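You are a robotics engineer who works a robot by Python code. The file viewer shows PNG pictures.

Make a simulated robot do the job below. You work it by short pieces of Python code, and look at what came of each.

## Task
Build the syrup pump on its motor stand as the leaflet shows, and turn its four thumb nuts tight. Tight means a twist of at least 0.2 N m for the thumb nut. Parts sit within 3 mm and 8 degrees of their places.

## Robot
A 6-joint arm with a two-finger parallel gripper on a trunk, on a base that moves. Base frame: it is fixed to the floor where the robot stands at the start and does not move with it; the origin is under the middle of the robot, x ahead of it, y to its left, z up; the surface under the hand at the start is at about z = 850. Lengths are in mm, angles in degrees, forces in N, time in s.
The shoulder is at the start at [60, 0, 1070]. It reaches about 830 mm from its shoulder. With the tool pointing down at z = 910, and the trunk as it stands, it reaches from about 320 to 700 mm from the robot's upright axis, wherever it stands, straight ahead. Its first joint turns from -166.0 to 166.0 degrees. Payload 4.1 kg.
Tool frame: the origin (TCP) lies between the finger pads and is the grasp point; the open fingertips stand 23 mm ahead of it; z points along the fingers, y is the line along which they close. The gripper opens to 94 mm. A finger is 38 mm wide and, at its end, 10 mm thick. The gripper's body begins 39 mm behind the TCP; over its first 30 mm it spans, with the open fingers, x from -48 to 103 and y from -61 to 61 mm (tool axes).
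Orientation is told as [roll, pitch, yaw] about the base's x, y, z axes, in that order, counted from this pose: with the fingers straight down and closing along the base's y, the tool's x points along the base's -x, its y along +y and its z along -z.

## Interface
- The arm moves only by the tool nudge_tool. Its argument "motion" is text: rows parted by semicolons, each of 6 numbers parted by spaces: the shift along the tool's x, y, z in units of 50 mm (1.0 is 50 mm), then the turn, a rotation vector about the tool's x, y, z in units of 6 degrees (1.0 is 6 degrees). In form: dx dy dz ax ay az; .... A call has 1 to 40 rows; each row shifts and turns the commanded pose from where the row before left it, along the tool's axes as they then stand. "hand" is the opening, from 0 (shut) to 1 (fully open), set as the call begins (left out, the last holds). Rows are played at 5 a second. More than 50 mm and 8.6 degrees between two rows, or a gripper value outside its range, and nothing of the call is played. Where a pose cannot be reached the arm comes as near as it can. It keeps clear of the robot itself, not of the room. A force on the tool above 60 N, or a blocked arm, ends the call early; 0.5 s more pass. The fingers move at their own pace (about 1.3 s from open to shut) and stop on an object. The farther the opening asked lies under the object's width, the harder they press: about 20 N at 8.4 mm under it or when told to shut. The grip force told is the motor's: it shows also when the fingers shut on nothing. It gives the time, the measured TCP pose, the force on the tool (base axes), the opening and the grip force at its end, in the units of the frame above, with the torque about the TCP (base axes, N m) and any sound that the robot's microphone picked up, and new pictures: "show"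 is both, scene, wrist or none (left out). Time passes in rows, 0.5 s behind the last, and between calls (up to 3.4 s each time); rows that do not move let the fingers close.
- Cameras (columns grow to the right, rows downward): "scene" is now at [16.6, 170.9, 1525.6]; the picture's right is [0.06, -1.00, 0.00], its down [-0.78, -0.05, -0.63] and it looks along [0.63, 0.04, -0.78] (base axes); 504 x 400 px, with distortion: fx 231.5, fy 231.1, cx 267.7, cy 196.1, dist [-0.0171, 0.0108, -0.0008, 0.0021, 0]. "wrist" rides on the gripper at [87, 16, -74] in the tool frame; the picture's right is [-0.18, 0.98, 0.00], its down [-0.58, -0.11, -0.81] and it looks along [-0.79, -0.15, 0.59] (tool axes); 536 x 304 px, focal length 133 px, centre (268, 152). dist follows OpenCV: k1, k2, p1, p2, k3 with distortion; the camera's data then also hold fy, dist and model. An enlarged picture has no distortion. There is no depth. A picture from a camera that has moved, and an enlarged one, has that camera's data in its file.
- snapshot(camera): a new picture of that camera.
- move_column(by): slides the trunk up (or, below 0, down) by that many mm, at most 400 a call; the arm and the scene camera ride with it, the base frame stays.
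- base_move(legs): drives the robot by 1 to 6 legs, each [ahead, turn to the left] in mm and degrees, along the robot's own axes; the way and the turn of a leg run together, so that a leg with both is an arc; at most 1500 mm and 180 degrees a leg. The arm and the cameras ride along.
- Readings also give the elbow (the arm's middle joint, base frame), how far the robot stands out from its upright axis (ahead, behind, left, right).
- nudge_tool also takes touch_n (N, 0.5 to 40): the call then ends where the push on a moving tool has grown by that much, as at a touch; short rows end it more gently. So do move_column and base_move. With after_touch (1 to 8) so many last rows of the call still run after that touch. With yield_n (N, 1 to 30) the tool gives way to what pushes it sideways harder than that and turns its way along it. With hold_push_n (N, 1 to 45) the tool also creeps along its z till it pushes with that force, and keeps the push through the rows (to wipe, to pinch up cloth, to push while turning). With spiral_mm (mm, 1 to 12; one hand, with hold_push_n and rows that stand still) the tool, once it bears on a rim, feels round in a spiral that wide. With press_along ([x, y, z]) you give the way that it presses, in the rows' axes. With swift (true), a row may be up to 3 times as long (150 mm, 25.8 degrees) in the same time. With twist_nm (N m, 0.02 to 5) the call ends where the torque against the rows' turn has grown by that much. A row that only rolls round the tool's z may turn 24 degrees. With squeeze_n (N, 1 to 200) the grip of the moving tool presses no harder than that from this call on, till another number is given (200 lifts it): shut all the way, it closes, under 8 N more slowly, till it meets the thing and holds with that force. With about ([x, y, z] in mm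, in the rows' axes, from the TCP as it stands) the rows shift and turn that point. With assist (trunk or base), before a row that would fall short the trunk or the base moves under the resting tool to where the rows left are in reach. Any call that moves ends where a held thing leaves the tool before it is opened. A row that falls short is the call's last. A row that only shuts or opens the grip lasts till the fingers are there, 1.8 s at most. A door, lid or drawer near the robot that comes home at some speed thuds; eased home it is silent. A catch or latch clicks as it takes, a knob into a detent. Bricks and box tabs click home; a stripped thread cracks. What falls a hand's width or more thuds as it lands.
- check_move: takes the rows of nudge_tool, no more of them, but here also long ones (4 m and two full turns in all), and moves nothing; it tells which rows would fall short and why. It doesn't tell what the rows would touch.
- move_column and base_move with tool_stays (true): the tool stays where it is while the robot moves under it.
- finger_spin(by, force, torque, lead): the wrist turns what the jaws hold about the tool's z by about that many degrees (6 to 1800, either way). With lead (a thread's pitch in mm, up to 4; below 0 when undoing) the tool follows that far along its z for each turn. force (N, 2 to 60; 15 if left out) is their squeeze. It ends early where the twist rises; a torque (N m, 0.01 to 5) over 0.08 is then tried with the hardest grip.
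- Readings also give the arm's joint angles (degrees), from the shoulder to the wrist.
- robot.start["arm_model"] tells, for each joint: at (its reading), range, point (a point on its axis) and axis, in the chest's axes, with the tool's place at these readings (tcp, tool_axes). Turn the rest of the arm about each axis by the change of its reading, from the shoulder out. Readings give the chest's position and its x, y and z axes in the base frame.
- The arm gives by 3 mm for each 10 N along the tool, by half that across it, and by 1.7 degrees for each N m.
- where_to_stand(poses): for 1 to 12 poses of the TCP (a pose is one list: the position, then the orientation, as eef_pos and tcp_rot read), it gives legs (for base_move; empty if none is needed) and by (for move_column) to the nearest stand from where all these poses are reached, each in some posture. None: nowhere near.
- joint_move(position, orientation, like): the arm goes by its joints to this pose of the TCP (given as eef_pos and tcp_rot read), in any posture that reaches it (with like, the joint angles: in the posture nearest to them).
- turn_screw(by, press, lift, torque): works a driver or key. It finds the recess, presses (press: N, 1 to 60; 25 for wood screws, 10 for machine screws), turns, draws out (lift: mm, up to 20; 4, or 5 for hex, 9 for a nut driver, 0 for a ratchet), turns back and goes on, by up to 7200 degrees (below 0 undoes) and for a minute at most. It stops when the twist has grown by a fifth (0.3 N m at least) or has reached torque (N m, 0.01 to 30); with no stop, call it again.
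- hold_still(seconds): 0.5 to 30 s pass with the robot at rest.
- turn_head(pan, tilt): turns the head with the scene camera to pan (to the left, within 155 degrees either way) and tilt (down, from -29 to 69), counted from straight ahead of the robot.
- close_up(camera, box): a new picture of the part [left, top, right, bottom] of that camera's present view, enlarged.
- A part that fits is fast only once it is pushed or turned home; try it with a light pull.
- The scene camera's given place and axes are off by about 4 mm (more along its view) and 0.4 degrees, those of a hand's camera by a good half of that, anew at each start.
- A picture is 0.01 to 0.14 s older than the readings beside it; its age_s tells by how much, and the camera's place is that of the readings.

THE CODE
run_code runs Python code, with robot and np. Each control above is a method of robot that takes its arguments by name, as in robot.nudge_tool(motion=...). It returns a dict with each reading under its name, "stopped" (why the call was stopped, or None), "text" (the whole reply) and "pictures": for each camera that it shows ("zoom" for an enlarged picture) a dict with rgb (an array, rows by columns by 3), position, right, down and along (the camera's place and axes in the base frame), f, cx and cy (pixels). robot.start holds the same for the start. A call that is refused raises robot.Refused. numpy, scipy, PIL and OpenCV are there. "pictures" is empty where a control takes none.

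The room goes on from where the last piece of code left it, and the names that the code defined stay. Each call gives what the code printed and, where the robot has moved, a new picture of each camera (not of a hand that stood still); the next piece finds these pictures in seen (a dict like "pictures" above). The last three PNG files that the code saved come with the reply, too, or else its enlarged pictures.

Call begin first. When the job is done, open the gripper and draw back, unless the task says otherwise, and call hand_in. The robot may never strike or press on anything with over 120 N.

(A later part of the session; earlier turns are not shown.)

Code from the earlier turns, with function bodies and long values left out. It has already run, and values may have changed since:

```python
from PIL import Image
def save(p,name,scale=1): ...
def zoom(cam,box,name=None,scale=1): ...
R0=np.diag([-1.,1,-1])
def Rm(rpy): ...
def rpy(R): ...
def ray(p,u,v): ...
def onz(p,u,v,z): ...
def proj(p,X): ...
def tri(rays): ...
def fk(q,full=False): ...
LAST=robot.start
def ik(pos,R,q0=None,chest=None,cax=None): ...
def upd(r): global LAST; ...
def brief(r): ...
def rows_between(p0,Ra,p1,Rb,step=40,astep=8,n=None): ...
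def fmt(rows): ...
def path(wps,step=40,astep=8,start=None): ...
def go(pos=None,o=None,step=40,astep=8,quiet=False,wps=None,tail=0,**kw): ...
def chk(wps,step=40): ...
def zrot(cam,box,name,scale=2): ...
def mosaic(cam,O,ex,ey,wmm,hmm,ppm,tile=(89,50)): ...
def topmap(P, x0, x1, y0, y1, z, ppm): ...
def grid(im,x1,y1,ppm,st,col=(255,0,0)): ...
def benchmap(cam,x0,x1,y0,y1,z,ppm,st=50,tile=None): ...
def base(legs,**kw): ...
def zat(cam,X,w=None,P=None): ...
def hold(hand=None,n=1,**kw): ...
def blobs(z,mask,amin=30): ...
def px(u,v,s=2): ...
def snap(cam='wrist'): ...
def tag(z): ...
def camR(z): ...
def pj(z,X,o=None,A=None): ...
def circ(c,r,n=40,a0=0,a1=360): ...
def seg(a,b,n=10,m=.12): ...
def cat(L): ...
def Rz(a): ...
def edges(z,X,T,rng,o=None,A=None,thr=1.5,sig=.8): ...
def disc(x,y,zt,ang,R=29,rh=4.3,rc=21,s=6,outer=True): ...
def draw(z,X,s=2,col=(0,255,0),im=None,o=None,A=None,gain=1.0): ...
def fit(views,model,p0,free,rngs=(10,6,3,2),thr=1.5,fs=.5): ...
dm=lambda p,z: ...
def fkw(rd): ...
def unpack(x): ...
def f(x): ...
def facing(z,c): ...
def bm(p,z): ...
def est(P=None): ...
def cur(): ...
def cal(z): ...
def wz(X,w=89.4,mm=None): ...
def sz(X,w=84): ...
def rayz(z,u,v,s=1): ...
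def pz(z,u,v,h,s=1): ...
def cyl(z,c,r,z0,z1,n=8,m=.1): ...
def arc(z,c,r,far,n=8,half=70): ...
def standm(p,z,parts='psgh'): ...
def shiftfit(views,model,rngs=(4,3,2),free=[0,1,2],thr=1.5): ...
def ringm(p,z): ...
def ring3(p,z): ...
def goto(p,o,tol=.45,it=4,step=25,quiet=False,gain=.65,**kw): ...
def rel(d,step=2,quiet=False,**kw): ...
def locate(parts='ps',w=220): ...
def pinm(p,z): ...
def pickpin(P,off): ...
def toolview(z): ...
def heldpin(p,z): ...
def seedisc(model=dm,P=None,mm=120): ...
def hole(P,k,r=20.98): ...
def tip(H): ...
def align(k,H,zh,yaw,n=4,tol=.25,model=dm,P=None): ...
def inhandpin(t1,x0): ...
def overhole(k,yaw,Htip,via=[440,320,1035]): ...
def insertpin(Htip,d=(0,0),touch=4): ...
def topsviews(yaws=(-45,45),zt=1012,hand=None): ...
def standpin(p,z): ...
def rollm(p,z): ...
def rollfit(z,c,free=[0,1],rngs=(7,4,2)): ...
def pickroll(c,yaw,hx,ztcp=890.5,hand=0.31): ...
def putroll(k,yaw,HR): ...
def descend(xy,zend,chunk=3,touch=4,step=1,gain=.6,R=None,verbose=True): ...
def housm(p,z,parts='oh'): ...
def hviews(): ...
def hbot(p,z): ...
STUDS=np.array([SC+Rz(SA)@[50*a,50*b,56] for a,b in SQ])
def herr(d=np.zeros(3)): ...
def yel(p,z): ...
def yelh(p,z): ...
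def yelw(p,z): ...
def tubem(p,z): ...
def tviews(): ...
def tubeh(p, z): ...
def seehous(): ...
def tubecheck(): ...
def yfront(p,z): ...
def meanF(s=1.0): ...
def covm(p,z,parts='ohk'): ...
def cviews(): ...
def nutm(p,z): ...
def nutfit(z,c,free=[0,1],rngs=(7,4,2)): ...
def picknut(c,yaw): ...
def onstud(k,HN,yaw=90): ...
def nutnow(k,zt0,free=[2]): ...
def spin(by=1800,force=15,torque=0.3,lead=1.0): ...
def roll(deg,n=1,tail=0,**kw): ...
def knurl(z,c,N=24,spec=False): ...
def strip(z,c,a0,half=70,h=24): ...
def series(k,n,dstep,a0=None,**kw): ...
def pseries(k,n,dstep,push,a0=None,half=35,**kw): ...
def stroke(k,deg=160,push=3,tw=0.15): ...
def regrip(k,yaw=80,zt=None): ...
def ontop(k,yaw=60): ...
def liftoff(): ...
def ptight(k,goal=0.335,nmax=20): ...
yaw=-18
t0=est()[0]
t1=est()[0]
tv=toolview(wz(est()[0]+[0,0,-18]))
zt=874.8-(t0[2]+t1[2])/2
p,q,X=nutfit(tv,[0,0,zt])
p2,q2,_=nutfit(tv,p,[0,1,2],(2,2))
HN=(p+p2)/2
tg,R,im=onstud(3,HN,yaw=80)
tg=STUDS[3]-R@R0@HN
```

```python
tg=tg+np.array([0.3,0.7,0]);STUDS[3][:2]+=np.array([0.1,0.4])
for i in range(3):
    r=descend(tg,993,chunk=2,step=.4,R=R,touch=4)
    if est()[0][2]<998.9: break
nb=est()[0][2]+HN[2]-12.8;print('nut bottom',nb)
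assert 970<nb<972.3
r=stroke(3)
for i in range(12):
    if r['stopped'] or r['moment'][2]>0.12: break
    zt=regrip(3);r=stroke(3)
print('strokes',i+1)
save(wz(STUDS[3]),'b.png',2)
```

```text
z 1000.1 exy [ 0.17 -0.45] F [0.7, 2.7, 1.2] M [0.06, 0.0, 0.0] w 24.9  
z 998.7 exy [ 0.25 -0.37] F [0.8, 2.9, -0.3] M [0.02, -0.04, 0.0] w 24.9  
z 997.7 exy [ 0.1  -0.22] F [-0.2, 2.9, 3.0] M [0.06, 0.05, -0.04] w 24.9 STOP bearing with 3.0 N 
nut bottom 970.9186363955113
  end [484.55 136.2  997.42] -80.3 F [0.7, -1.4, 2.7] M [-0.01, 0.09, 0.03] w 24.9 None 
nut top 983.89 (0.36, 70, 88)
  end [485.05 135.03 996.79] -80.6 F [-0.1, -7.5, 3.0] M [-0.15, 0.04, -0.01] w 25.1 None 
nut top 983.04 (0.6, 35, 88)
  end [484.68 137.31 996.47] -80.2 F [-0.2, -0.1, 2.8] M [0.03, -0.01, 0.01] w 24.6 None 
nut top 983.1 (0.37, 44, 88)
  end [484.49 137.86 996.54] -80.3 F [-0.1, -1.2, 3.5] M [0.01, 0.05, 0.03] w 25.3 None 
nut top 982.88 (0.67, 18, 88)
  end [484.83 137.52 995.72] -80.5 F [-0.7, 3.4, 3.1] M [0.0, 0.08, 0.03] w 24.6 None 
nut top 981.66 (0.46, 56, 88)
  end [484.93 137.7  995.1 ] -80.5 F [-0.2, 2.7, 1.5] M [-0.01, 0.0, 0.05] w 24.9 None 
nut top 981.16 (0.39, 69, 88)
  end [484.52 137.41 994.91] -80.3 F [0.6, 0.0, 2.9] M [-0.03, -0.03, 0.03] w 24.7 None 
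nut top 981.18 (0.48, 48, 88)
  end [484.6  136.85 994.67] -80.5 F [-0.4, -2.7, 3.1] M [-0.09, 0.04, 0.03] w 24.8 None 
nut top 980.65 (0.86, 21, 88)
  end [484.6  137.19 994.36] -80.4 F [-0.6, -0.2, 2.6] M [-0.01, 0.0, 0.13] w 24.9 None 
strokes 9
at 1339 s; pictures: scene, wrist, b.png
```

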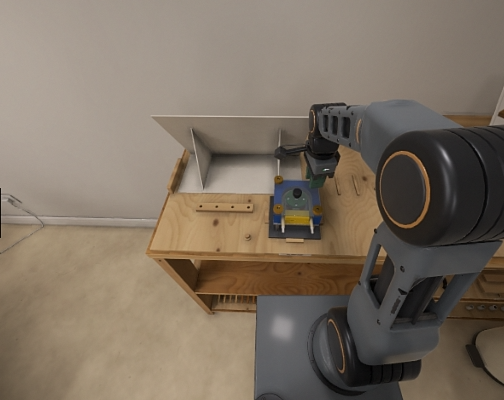

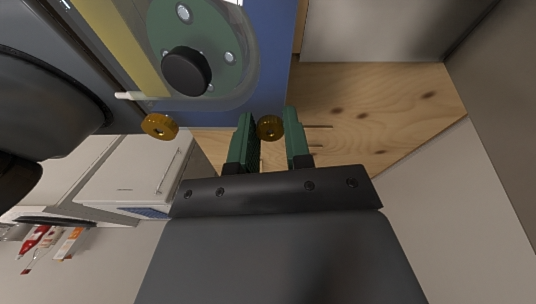

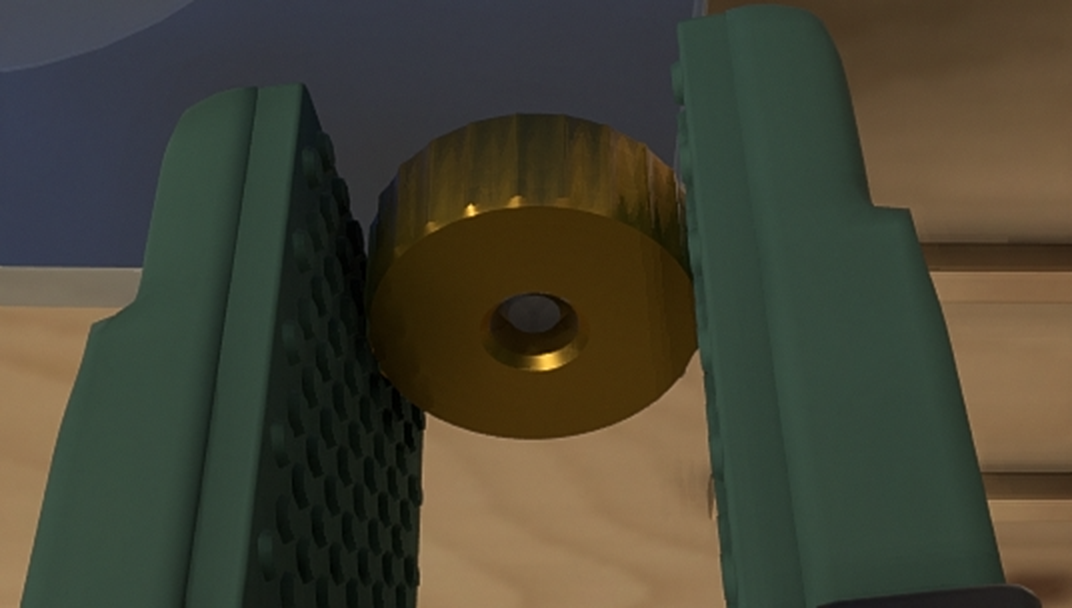

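```python
im=ontop(3);Image.fromarray(im).save('a.png')
hold(n=8,hold_push_n=42)
M4=ptight(3,nmax=24)
liftoff()
p,im=nutnow(3,979.5);Image.fromarray(im).save('b.png')
```

```text
t 1340.2 pos [484.5, 136.5, 992.8] rot [0.0, -0.1, -80.1] F [0.7, -0.2, 0.1] M [0.02, -0.03, 0.01] w 39.3 g 0.0 | stop: None
    mean force: [-0.14, 0.01, 0.94] / joints allow a turn about the tool's z of: [80.0, -250.0]
nut top free [485.36 138.12 979.2 ] (0.16, 68, 88) | on axis 980.0607052439831 | TCP [ 484.89  137.84 1009.26] [-0.23  0.08 59.78]
t 1346.7 pos [484.1, 137.0, 1009.7] rot [-0.3, 0.3, 59.7] F [0.6, 0.3, 0.4] M [0.02, 0.0, 0.01] w 14.2 g 0.1 | stop: None
    mean force: [-0.17, 0.05, -0.22] / joints allow a turn about the tool's z of: [220.0, -110.0]
z 1007.1 exy [ 0.09 -0.76] F [0.8, -0.1, 0.0] M [-0.01, -0.01, -0.01] w 14.2  
z 1005.7 exy [-0.3   0.12] F [0.4, -0.2, -0.2] M [0.02, -0.01, 0.04] w 14.2  
z 1004.1 exy [-0.18  0.51] F [0.4, -0.5, 2.3] M [0.01, -0.02, -0.02] w 14.2  
z 1004.0 exy [-0.32  0.55] F [0.5, -0.7, 0.1] M [0.02, -0.01, 0.01] w 14.3 STOP stopped in row 4: the force on the tool changed by as much a 
t 1353.3 pos [483.6, 137.5, 1003.6] rot [-0.1, -0.2, 60.1] F [0.6, -0.3, 41.6] M [0.03, 0.29, -0.02] w 14.3 g 0.1 | stop: None
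    mean force: [0.3, -0.83, 33.55] / joints allow a turn about the tool's z of: [220.0, -110.0]
56: 0.13 (41)  | 50: 0.12 (42)  | 46: 0.06 (44)  | 40: 0.18 (43)  | 36: 0.18 (42)  | 31: 0.21 (40)  | 26: 0.23 (42)  | 21: 0.24 (43)  | 16: 0.25 (43)  | 11: 0.27 (43)  | 6: 0.32 (42)  | 3: 0.34 (44)  | -0: 0.31 (40)  | -3: 0.34 (42)  | -6: 0.37 (42)  | last3 0.34
t 1370.0 pos [482.5, 137.6, 1023.3] rot [0.1, 0.3, -7.0] F [-0.4, 0.0, -0.1] M [0.0, -0.03, 0.03] w 14.2 g 0.0 | stop: None
    joints allow a turn about the tool's z of: [160.0, -180.0]
nut top free [485.14 136.93 977.88] (0.14, 67, 88) | on axis 978.5206878096888 | TCP [ 483.3   137.61 1021.84] [-0.09  0.14 -6.89]
at 1370 s; pictures: scene, wrist, a.png, b.png
```

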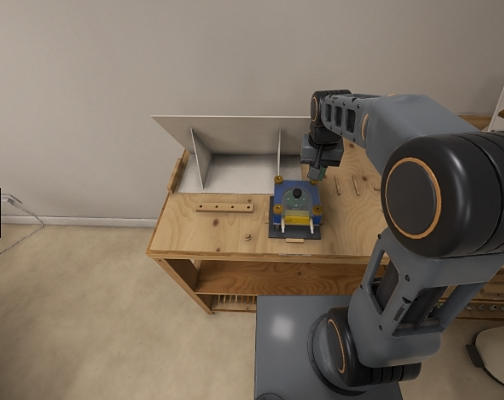

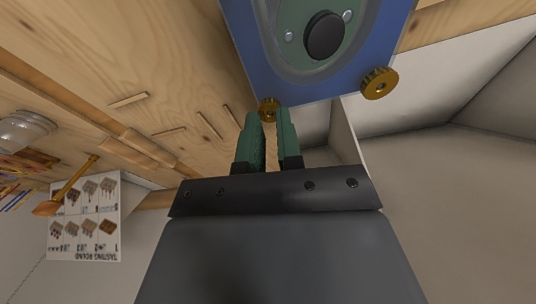

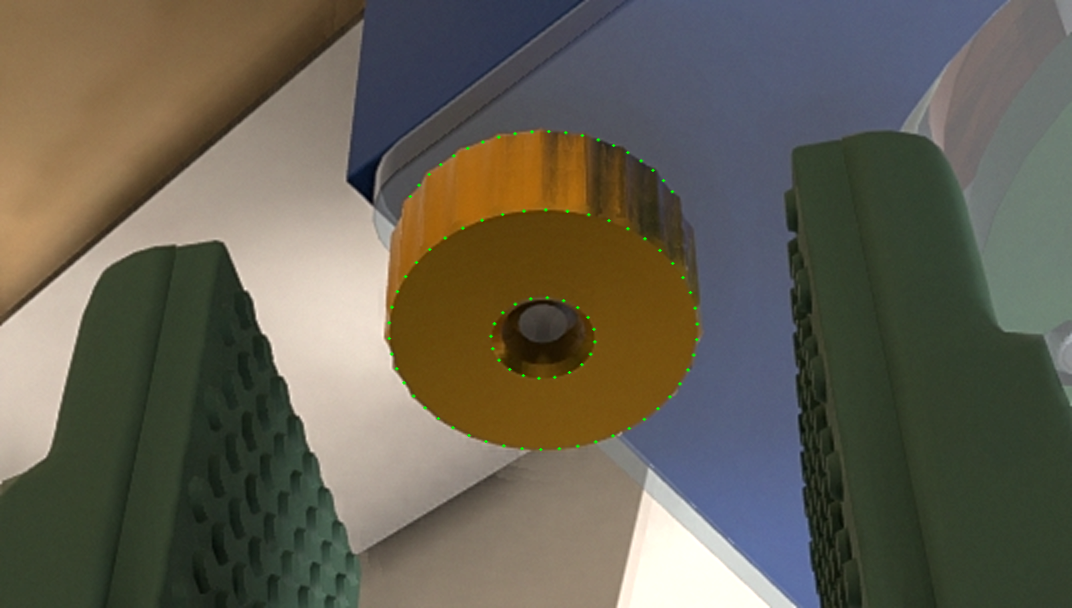

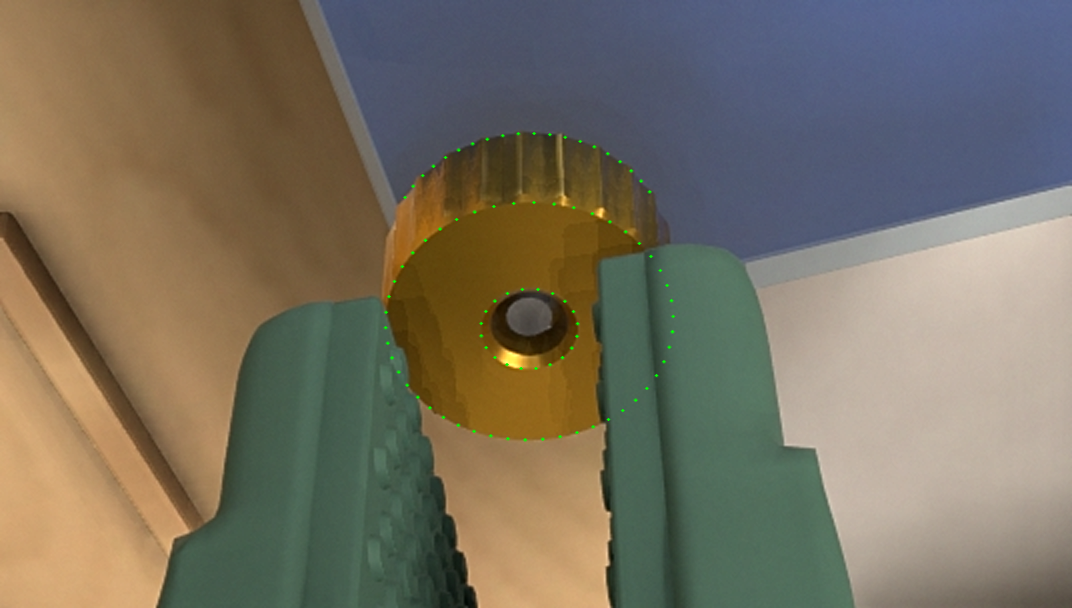

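```python
def recheck(k):
    s=STUDS[k];t=est()[0]
    go(wps=[([t[0],t[1],1034],[0,0,0]),([s[0],s[1],1034],[0,0,0])],step=20,quiet=True)
    goto([s[0],s[1],1009],[0,0,0],step=8,quiet=True)
    r=descend(s,1000,chunk=2,step=.5,touch=3,R=Rm([0,0,0]),verbose=False)
    upd(robot.nudge_tool(motion='; '.join(['0 0 0 0 0 0']*8),hold_push_n=42))
    M=[]
    for d in (2,1,1,1):
        r=roll(d,n=2,hold_push_n=42);M.append(r['moment'][2])
    print('stud',k,'twist',M,'yaw',r['tcp_rot'][2],r.get('sound',''));liftoff();return M
RC={k:recheck(k) for k in (2,1,0)}
```

```text
z 1002.9 exy [0.04 0.47] F [0.3, 0.1, -0.1] M [0.01, -0.01, -0.02] w 14.2 STOP stopped in row 5: the force on the tool changed by as much a 
stud 2 twist [0.45, 0.44, 0.39, 0.42] yaw -4.0 
t 1387.9 pos [383.9, 137.6, 1025.2] rot [0.0, 0.4, -5.1] F [0.9, -1.0, 0.3] M [-0.01, 0.01, -0.03] w 14.2 g 0.1 | stop: None
    joints allow a turn about the tool's z of: [150.0, -180.0]
z 1003.6 exy [-0.02 -0.67] F [-0.5, -0.1, 3.8] M [0.01, 0.02, 0.0] w 14.2 STOP bearing with 3.8 N 
stud 1 twist [0.36, 0.37, 0.34, 0.4] yaw -4.0 
t 1401.6 pos [386.3, 238.7, 1024.9] rot [0.1, -0.1, -4.8] F [-0.5, -1.0, -0.4] M [0.02, -0.01, -0.01] w 14.2 g 0.1 | stop: None
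    joints allow a turn about the tool's z of: [140.0, -200.0]
z 1003.3 exy [ 0.1  -0.23] F [0.8, 0.0, 0.3] M [0.03, -0.02, 0.01] w 14.2 STOP stopped in row 5: the force on the tool changed by as much a 
stud 0 twist [0.3, 0.34, 0.34, 0.33] yaw -4.2 
t 1415.3 pos [487.2, 236.2, 1022.9] rot [0.0, -0.1, -4.9] F [-0.2, 0.1, 0.7] M [-0.05, 0.01, -0.04] w 14.2 g 0.0 | stop: None
    joints allow a turn about the tool's z of: [140.0, -190.0]
at 1415 s; pictures: scene, wrist
```

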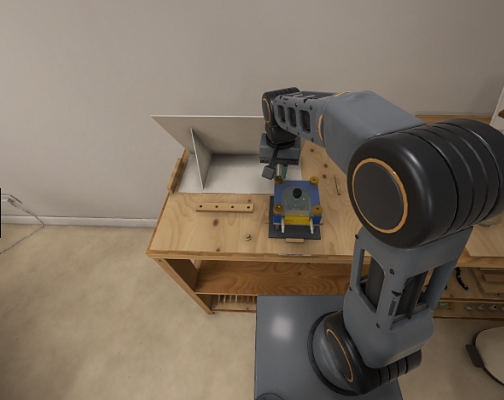

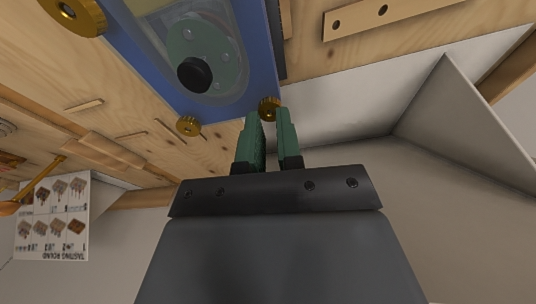

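```python
t=est()[0]
go(wps=[([470,t[1],1045],[0,0,0]),([470,189,1060],[0,0,0])],step=15,quiet=True,hand=1.0)
save(wz([435,188,960],w=260),'a.png',2)
go(wps=[([420,120,1100],[0,0,0]),([400,-20,1100],[0,0,0])],step=30,hand=1.0)
hold(1.0,n=5)
save(sz([425,188,945],84),'b.png',2)
```

```text
t 1419.1 pos [399.3, -19.4, 1099.9] rot [-0.1, 0.0, 0.3] F [-0.1, -0.1, -0.8] M [0.01, -0.03, -0.02] w 93.6 g 0.0 | stop: None
    joints allow a turn about the tool's z of: [190.0, -150.0]
t 1420.2 pos [399.1, -19.4, 1099.9] rot [-0.2, 0.0, 0.3] F [0.1, -0.6, 0.3] M [0.0, -0.02, 0.01] w 93.6 g 0.1 | stop: None
    mean force: [-0.08, 0.02, 0.1] / joints allow a turn about the tool's z of: [190.0, -150.0]
at 1420 s; pictures: scene, wrist, a.png, b.png
```

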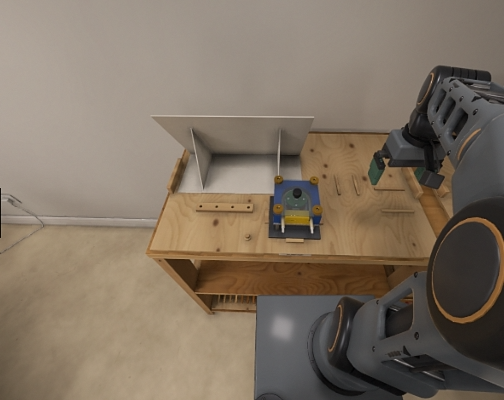

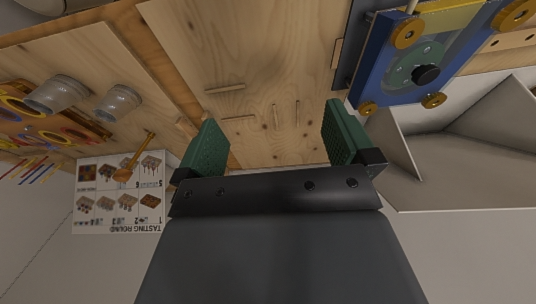

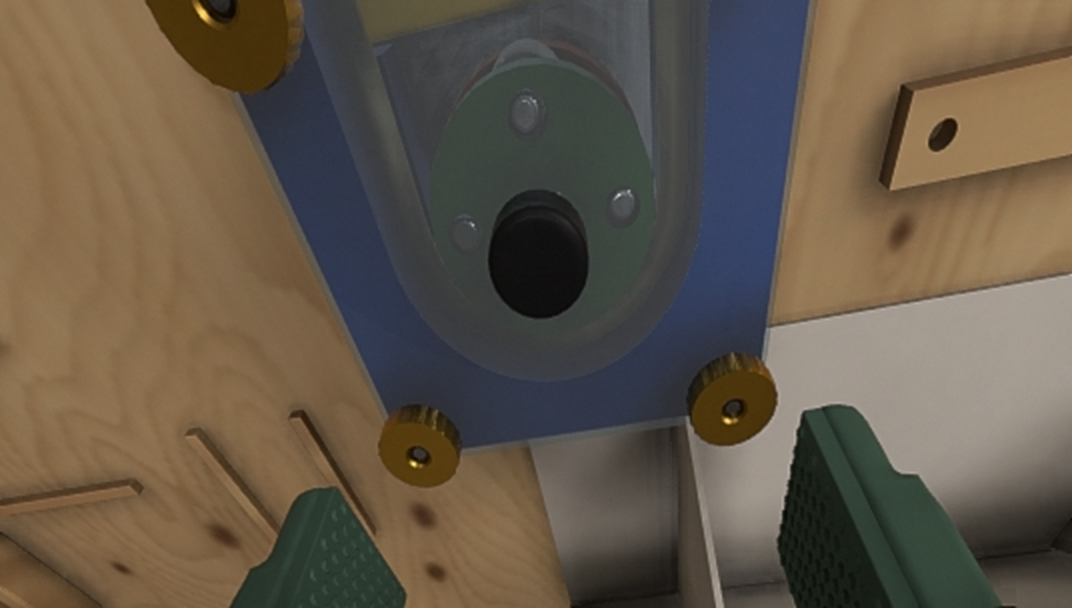

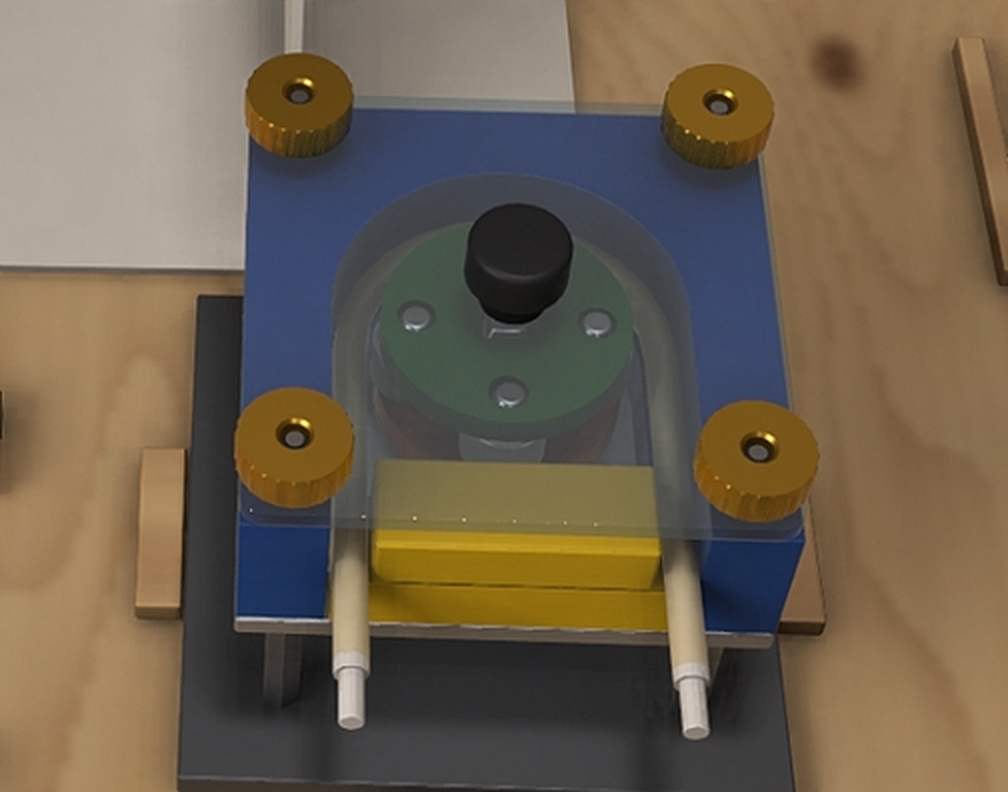

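Request:
hand_in()

```text
Handed in.
```

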